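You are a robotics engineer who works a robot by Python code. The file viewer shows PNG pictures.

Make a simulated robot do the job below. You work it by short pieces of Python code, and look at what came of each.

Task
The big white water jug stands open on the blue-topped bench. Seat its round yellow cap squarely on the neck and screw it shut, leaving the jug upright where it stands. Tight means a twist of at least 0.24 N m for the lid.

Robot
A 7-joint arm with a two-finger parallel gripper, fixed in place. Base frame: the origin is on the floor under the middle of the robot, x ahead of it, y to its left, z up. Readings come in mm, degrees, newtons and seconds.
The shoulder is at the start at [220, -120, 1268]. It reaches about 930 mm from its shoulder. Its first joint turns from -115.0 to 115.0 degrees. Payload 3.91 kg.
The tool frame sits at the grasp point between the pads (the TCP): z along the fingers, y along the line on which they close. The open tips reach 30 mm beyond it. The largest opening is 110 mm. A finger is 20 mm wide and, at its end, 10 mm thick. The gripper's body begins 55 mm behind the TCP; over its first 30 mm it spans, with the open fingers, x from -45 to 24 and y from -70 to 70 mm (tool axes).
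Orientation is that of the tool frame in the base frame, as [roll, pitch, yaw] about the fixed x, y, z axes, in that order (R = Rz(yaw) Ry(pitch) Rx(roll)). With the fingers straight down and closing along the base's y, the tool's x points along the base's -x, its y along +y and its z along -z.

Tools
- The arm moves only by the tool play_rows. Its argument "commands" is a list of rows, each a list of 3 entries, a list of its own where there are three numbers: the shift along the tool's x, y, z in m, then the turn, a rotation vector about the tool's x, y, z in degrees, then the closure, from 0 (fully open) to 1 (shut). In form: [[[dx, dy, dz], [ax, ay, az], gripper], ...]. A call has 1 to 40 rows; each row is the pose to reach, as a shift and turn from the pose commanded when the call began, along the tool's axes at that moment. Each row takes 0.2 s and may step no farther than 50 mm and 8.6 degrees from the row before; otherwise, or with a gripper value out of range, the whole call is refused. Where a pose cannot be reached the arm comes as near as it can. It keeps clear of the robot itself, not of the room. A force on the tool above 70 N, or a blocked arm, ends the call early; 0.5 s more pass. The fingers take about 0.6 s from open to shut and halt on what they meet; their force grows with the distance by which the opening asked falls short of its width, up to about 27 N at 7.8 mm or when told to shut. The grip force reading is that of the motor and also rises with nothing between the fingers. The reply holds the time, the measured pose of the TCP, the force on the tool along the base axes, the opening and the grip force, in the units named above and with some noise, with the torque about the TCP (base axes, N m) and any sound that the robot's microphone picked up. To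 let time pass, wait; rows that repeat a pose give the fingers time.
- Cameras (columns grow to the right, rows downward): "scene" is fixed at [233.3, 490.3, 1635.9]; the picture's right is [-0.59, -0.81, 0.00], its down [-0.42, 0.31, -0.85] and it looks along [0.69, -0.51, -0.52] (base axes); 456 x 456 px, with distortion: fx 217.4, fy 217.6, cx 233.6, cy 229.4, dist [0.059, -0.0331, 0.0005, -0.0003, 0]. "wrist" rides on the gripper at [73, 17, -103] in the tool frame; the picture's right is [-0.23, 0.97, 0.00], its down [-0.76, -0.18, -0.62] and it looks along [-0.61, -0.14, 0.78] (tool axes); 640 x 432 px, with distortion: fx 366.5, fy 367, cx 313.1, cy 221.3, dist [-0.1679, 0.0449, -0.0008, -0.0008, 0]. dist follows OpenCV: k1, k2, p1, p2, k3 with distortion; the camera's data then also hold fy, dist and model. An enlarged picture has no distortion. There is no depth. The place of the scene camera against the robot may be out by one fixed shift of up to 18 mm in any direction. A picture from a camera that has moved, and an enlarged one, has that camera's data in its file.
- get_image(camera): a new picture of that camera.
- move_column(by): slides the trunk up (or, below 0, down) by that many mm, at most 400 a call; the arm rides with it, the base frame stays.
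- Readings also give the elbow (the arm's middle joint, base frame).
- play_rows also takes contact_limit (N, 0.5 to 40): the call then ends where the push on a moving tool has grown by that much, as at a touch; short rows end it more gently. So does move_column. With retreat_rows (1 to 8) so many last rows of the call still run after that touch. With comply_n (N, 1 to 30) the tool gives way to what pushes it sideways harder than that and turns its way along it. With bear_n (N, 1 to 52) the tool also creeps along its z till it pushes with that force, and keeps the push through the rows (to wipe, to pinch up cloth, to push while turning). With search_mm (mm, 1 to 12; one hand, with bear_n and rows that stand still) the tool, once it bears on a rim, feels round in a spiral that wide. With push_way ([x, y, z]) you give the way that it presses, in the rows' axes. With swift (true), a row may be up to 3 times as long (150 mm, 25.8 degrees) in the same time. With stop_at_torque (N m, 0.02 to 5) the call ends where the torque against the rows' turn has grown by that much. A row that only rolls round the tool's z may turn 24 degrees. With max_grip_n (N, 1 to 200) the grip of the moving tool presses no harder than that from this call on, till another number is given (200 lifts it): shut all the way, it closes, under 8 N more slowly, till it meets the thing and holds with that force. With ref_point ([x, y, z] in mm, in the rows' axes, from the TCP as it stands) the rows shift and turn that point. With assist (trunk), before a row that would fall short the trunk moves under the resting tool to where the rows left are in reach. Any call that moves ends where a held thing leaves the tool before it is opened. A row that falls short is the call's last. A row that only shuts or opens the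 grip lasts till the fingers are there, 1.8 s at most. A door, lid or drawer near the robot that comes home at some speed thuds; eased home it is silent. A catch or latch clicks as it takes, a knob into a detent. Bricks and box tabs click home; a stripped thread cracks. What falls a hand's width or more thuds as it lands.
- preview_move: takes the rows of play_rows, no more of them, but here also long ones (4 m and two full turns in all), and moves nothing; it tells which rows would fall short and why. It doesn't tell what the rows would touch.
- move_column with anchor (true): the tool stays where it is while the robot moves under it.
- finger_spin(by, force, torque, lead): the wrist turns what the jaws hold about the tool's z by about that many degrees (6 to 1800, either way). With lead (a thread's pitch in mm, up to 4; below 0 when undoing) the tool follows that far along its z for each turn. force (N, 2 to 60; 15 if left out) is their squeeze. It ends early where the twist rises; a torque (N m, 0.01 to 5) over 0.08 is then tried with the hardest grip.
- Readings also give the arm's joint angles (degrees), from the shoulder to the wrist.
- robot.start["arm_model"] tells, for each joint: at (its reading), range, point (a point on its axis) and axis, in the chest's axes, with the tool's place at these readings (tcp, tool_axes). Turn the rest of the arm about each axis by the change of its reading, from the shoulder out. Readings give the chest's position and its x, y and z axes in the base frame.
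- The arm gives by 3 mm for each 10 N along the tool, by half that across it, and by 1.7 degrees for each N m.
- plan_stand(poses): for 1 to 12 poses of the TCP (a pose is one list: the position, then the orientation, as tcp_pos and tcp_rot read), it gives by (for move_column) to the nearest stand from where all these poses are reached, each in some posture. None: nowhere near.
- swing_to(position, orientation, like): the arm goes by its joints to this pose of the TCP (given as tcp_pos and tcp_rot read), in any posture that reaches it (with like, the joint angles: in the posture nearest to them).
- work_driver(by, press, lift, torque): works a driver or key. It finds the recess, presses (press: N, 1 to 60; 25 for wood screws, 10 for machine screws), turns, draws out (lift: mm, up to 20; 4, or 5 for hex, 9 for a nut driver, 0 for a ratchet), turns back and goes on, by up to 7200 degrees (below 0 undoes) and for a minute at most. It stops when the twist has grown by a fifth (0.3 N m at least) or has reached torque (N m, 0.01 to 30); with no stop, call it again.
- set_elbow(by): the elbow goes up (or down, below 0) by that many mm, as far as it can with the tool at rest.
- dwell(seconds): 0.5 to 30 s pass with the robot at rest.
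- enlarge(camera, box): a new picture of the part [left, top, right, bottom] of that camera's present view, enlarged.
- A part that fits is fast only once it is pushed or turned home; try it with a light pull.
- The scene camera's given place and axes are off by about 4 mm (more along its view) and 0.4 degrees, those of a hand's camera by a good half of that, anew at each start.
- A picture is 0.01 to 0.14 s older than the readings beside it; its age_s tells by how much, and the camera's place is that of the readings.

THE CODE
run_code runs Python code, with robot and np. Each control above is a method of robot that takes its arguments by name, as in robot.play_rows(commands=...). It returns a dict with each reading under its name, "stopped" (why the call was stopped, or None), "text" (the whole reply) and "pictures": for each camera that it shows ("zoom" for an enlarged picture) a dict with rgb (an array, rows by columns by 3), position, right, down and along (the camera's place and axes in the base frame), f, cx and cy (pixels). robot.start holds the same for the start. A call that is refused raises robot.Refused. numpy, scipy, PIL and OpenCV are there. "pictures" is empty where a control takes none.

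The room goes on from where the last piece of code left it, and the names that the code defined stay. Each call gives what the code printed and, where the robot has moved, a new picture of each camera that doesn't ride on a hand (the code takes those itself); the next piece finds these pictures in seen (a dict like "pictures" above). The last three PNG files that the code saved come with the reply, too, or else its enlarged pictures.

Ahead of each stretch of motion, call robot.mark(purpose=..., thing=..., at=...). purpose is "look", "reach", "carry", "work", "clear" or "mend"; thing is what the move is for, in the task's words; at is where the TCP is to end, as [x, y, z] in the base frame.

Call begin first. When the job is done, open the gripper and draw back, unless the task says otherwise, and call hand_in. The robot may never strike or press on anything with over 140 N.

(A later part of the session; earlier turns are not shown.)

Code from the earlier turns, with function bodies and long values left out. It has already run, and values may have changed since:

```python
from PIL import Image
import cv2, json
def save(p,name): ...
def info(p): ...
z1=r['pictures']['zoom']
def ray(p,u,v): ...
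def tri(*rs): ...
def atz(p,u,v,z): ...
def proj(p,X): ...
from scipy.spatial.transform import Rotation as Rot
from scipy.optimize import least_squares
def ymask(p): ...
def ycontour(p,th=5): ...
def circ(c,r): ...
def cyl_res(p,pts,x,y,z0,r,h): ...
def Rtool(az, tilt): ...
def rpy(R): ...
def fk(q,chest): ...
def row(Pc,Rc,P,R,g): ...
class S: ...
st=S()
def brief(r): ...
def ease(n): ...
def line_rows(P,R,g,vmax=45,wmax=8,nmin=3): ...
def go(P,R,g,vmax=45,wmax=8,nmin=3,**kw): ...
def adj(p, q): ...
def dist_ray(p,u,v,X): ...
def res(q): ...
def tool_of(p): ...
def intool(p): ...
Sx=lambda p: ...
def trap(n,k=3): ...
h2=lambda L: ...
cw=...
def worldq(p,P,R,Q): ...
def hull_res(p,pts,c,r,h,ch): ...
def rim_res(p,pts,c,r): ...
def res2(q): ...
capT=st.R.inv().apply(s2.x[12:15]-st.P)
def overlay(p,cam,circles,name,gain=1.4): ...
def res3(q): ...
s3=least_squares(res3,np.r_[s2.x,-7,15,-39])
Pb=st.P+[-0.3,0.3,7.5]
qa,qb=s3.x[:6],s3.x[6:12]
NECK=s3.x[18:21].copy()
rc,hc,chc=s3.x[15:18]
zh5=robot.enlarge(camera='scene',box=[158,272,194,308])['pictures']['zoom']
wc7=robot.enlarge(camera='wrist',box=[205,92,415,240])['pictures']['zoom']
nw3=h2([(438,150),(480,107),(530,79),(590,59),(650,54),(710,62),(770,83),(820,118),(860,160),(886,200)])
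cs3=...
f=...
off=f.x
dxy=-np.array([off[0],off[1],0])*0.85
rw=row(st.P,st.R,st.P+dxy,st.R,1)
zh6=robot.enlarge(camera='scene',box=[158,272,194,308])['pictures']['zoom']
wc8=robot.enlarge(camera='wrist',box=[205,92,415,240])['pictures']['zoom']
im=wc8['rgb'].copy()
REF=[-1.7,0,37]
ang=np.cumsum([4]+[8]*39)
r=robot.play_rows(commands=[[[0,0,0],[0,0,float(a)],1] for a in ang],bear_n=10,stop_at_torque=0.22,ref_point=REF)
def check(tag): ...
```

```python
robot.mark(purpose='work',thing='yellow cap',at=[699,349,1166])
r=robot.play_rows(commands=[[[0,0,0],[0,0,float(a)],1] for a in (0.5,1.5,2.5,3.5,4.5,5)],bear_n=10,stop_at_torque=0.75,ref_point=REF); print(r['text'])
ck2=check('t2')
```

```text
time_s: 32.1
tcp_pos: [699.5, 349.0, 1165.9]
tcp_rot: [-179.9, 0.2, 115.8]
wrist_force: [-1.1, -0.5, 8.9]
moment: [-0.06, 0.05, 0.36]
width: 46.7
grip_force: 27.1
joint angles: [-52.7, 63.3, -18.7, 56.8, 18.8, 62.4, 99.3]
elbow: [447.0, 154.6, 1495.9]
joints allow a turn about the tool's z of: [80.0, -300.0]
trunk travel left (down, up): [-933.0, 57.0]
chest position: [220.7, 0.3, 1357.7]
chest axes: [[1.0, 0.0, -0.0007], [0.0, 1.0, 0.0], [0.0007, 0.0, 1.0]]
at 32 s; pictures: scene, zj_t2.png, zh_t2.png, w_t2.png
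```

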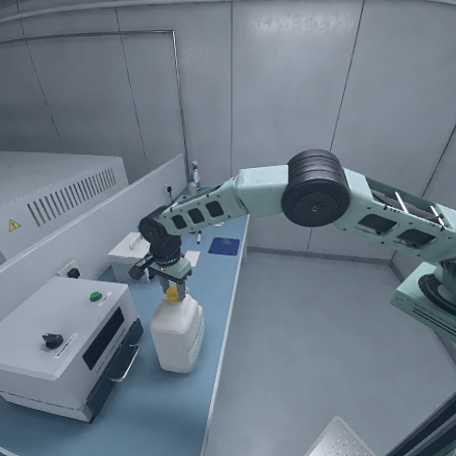

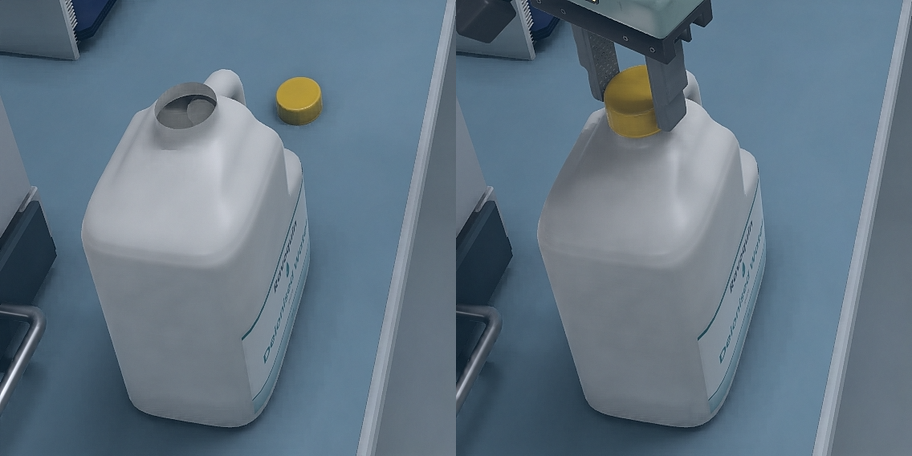

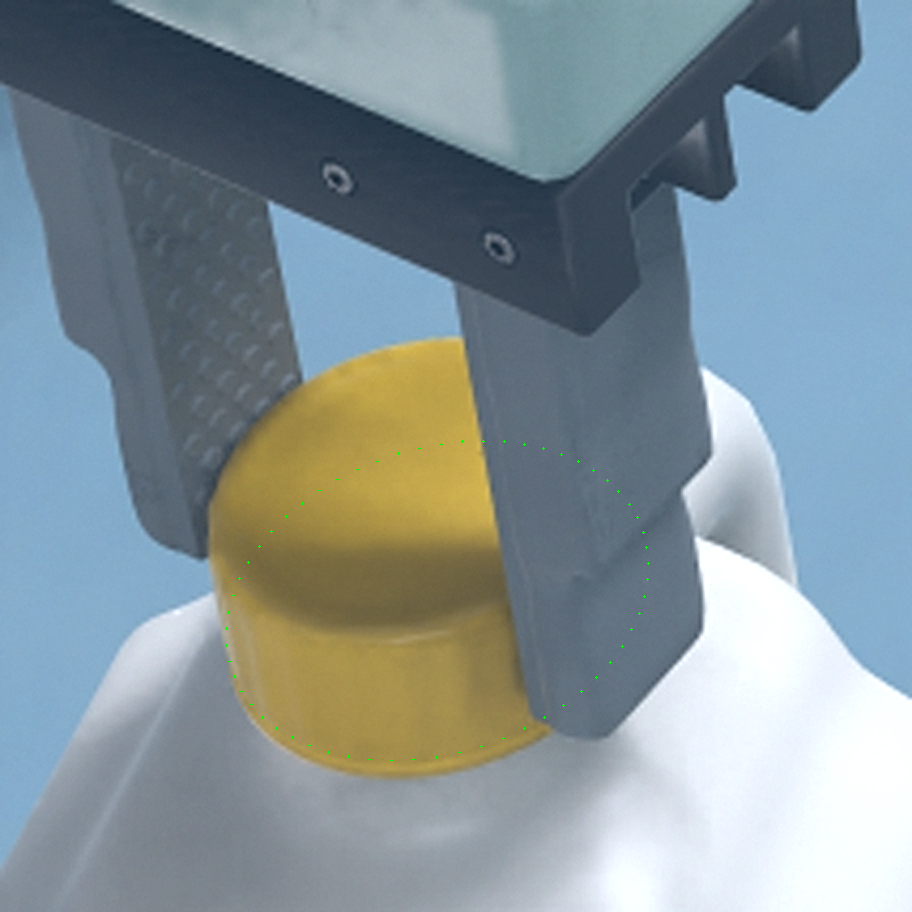

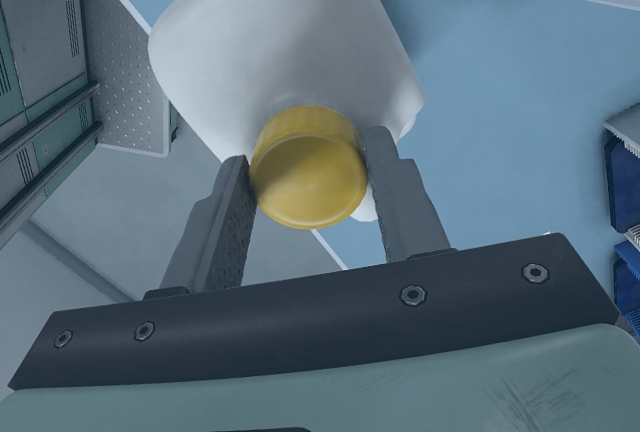

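```python
robot.mark(purpose='work',thing='yellow cap',at=[699.5,349,1167])
r=robot.play_rows(commands=[[[0,0,-d/1000],[0,0,0],1] for d in (2,4.5,6.5)]); print(r['text'])
ck3=check('t3')
```

```text
time_s: 32.9
tcp_pos: [699.4, 349.0, 1165.9]
tcp_rot: [-179.9, 0.1, 115.6]
wrist_force: [2.0, -0.6, -2.2]
moment: [0.01, -0.05, 0.37]
width: 46.7
grip_force: 26.9
joint angles: [-52.8, 63.1, -18.7, 57.1, 18.8, 62.4, 99.5]
elbow: [442.6, 159.5, 1501.4]
joints allow a turn about the tool's z of: [80.0, -300.0]
trunk travel left (down, up): [-933.0, 57.0]
chest position: [221.2, 0.6, 1357.3]
chest axes: [[1.0, 0.0, -0.0011], [0.0, 1.0, -0.0002], [0.0011, 0.0002, 1.0]]
at 33 s; pictures: scene, zj_t3.png, zh_t3.png, w_t3.png
```

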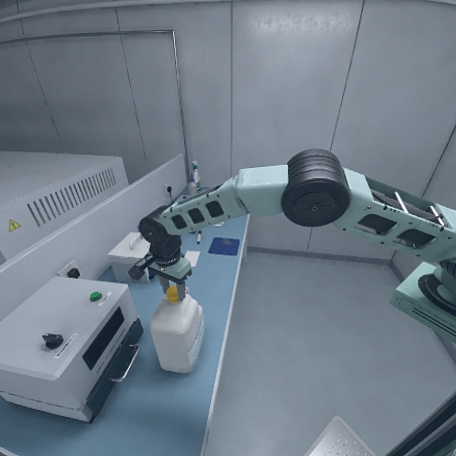

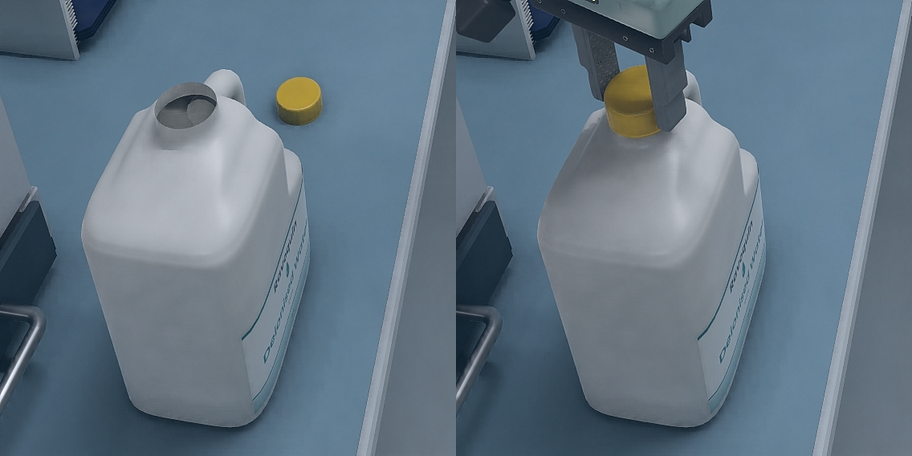

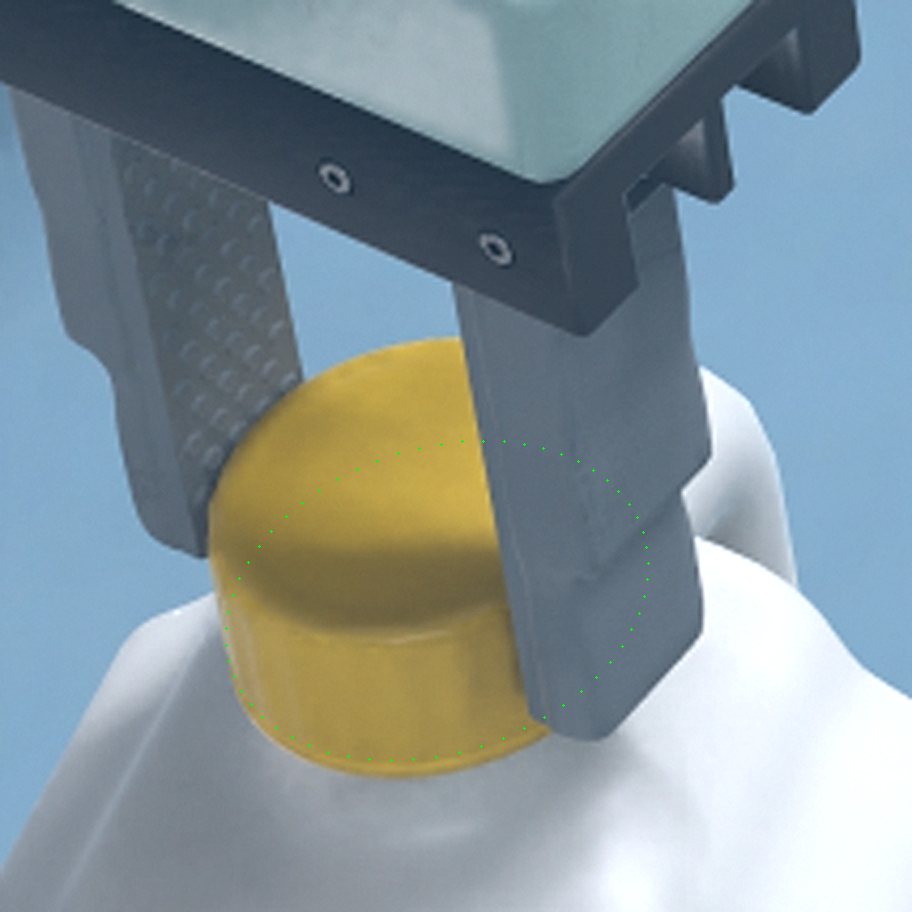

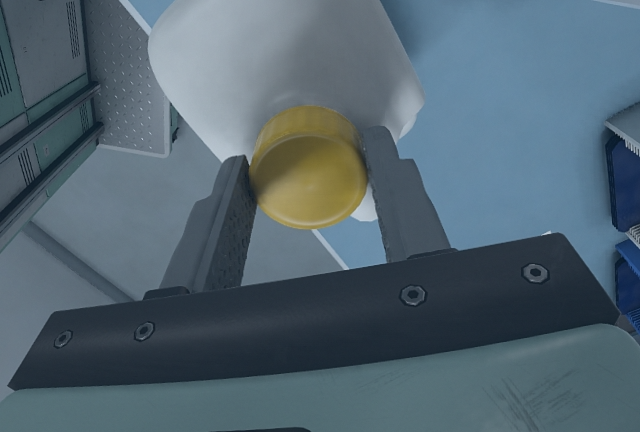

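```python
st.P=np.array(r['tcp_pos']); st.R=Rot.from_euler('xyz',r['tcp_rot'],degrees=True)
E=np.array([645,280,1275.]); A=st.P.copy(); B=A+[0,0,95]
rows=[[[0,0,0],[0,0,0],0.3]]+[row(st.P,st.R,(1-s)**2*A+2*s*(1-s)*B+s*s*E,st.R,0.3*(1-s)) for s in ease(8)]
pv=robot.preview_move(commands=rows)['text']; print(pv)
if pv.startswith('every row'):
    robot.mark(purpose='clear',thing='yellow cap',at=E.tolist())
    r=robot.play_rows(commands=rows); print(r['text'])
ck4=check('t4')
```

```text
every row is in reach
time_s: 35.5
tcp_pos: [643.7, 279.2, 1278.9]
tcp_rot: [180.0, -0.1, 114.7]
wrist_force: [0.0, 0.2, 0.7]
moment: [0.0, 0.01, -0.02]
width: 108.7
grip_force: 0.0
joint angles: [-56.4, 41.1, -20.9, 82.0, 15.9, 59.6, 97.4]
elbow: [385.3, 105.0, 1621.5]
joints allow a turn about the tool's z of: [100.0, -320.0]
trunk travel left (down, up): [-933.0, 57.0]
chest position: [220.9, 0.4, 1357.6]
chest axes: [[1.0, 0.0, -0.0009], [0.0, 1.0, -0.0001], [0.0009, 0.0001, 1.0]]
at 36 s; pictures: scene, zj_t4.png, zh_t4.png, w_t4.png
```

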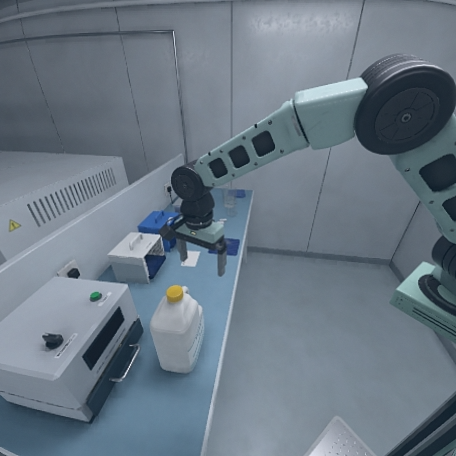

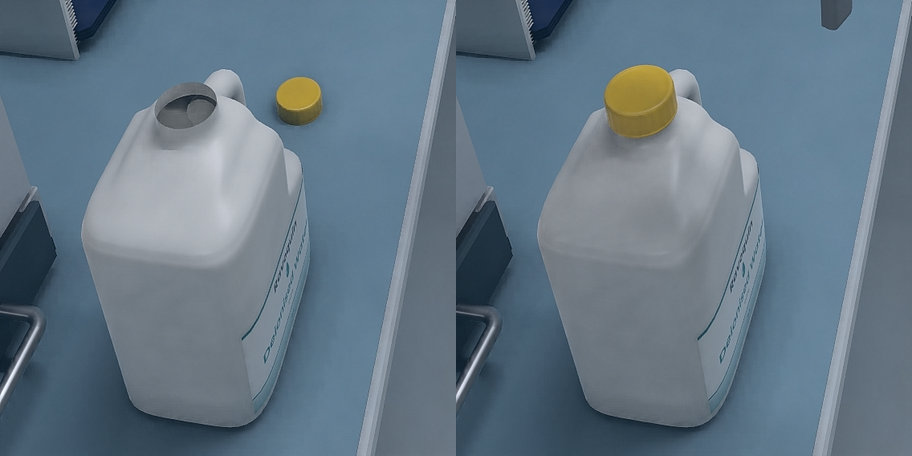

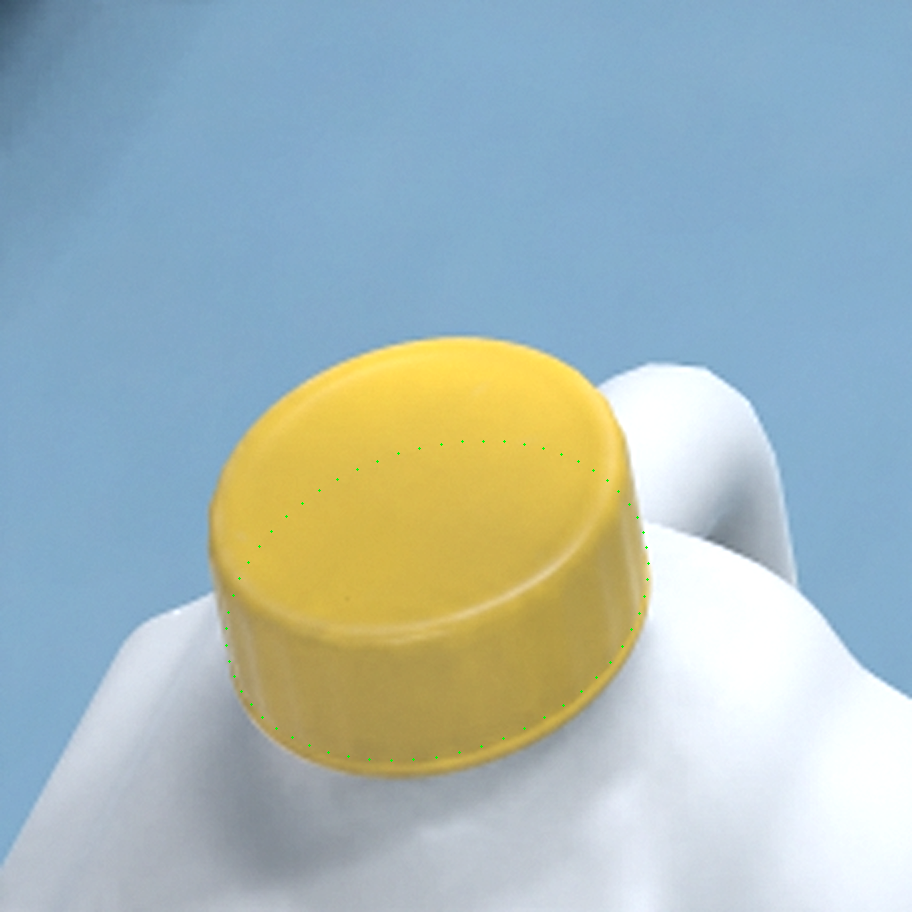

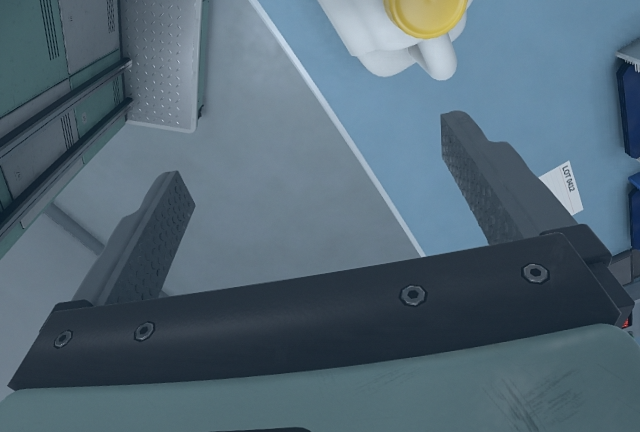

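Request:
hand_in()

```text
Handed in.
```

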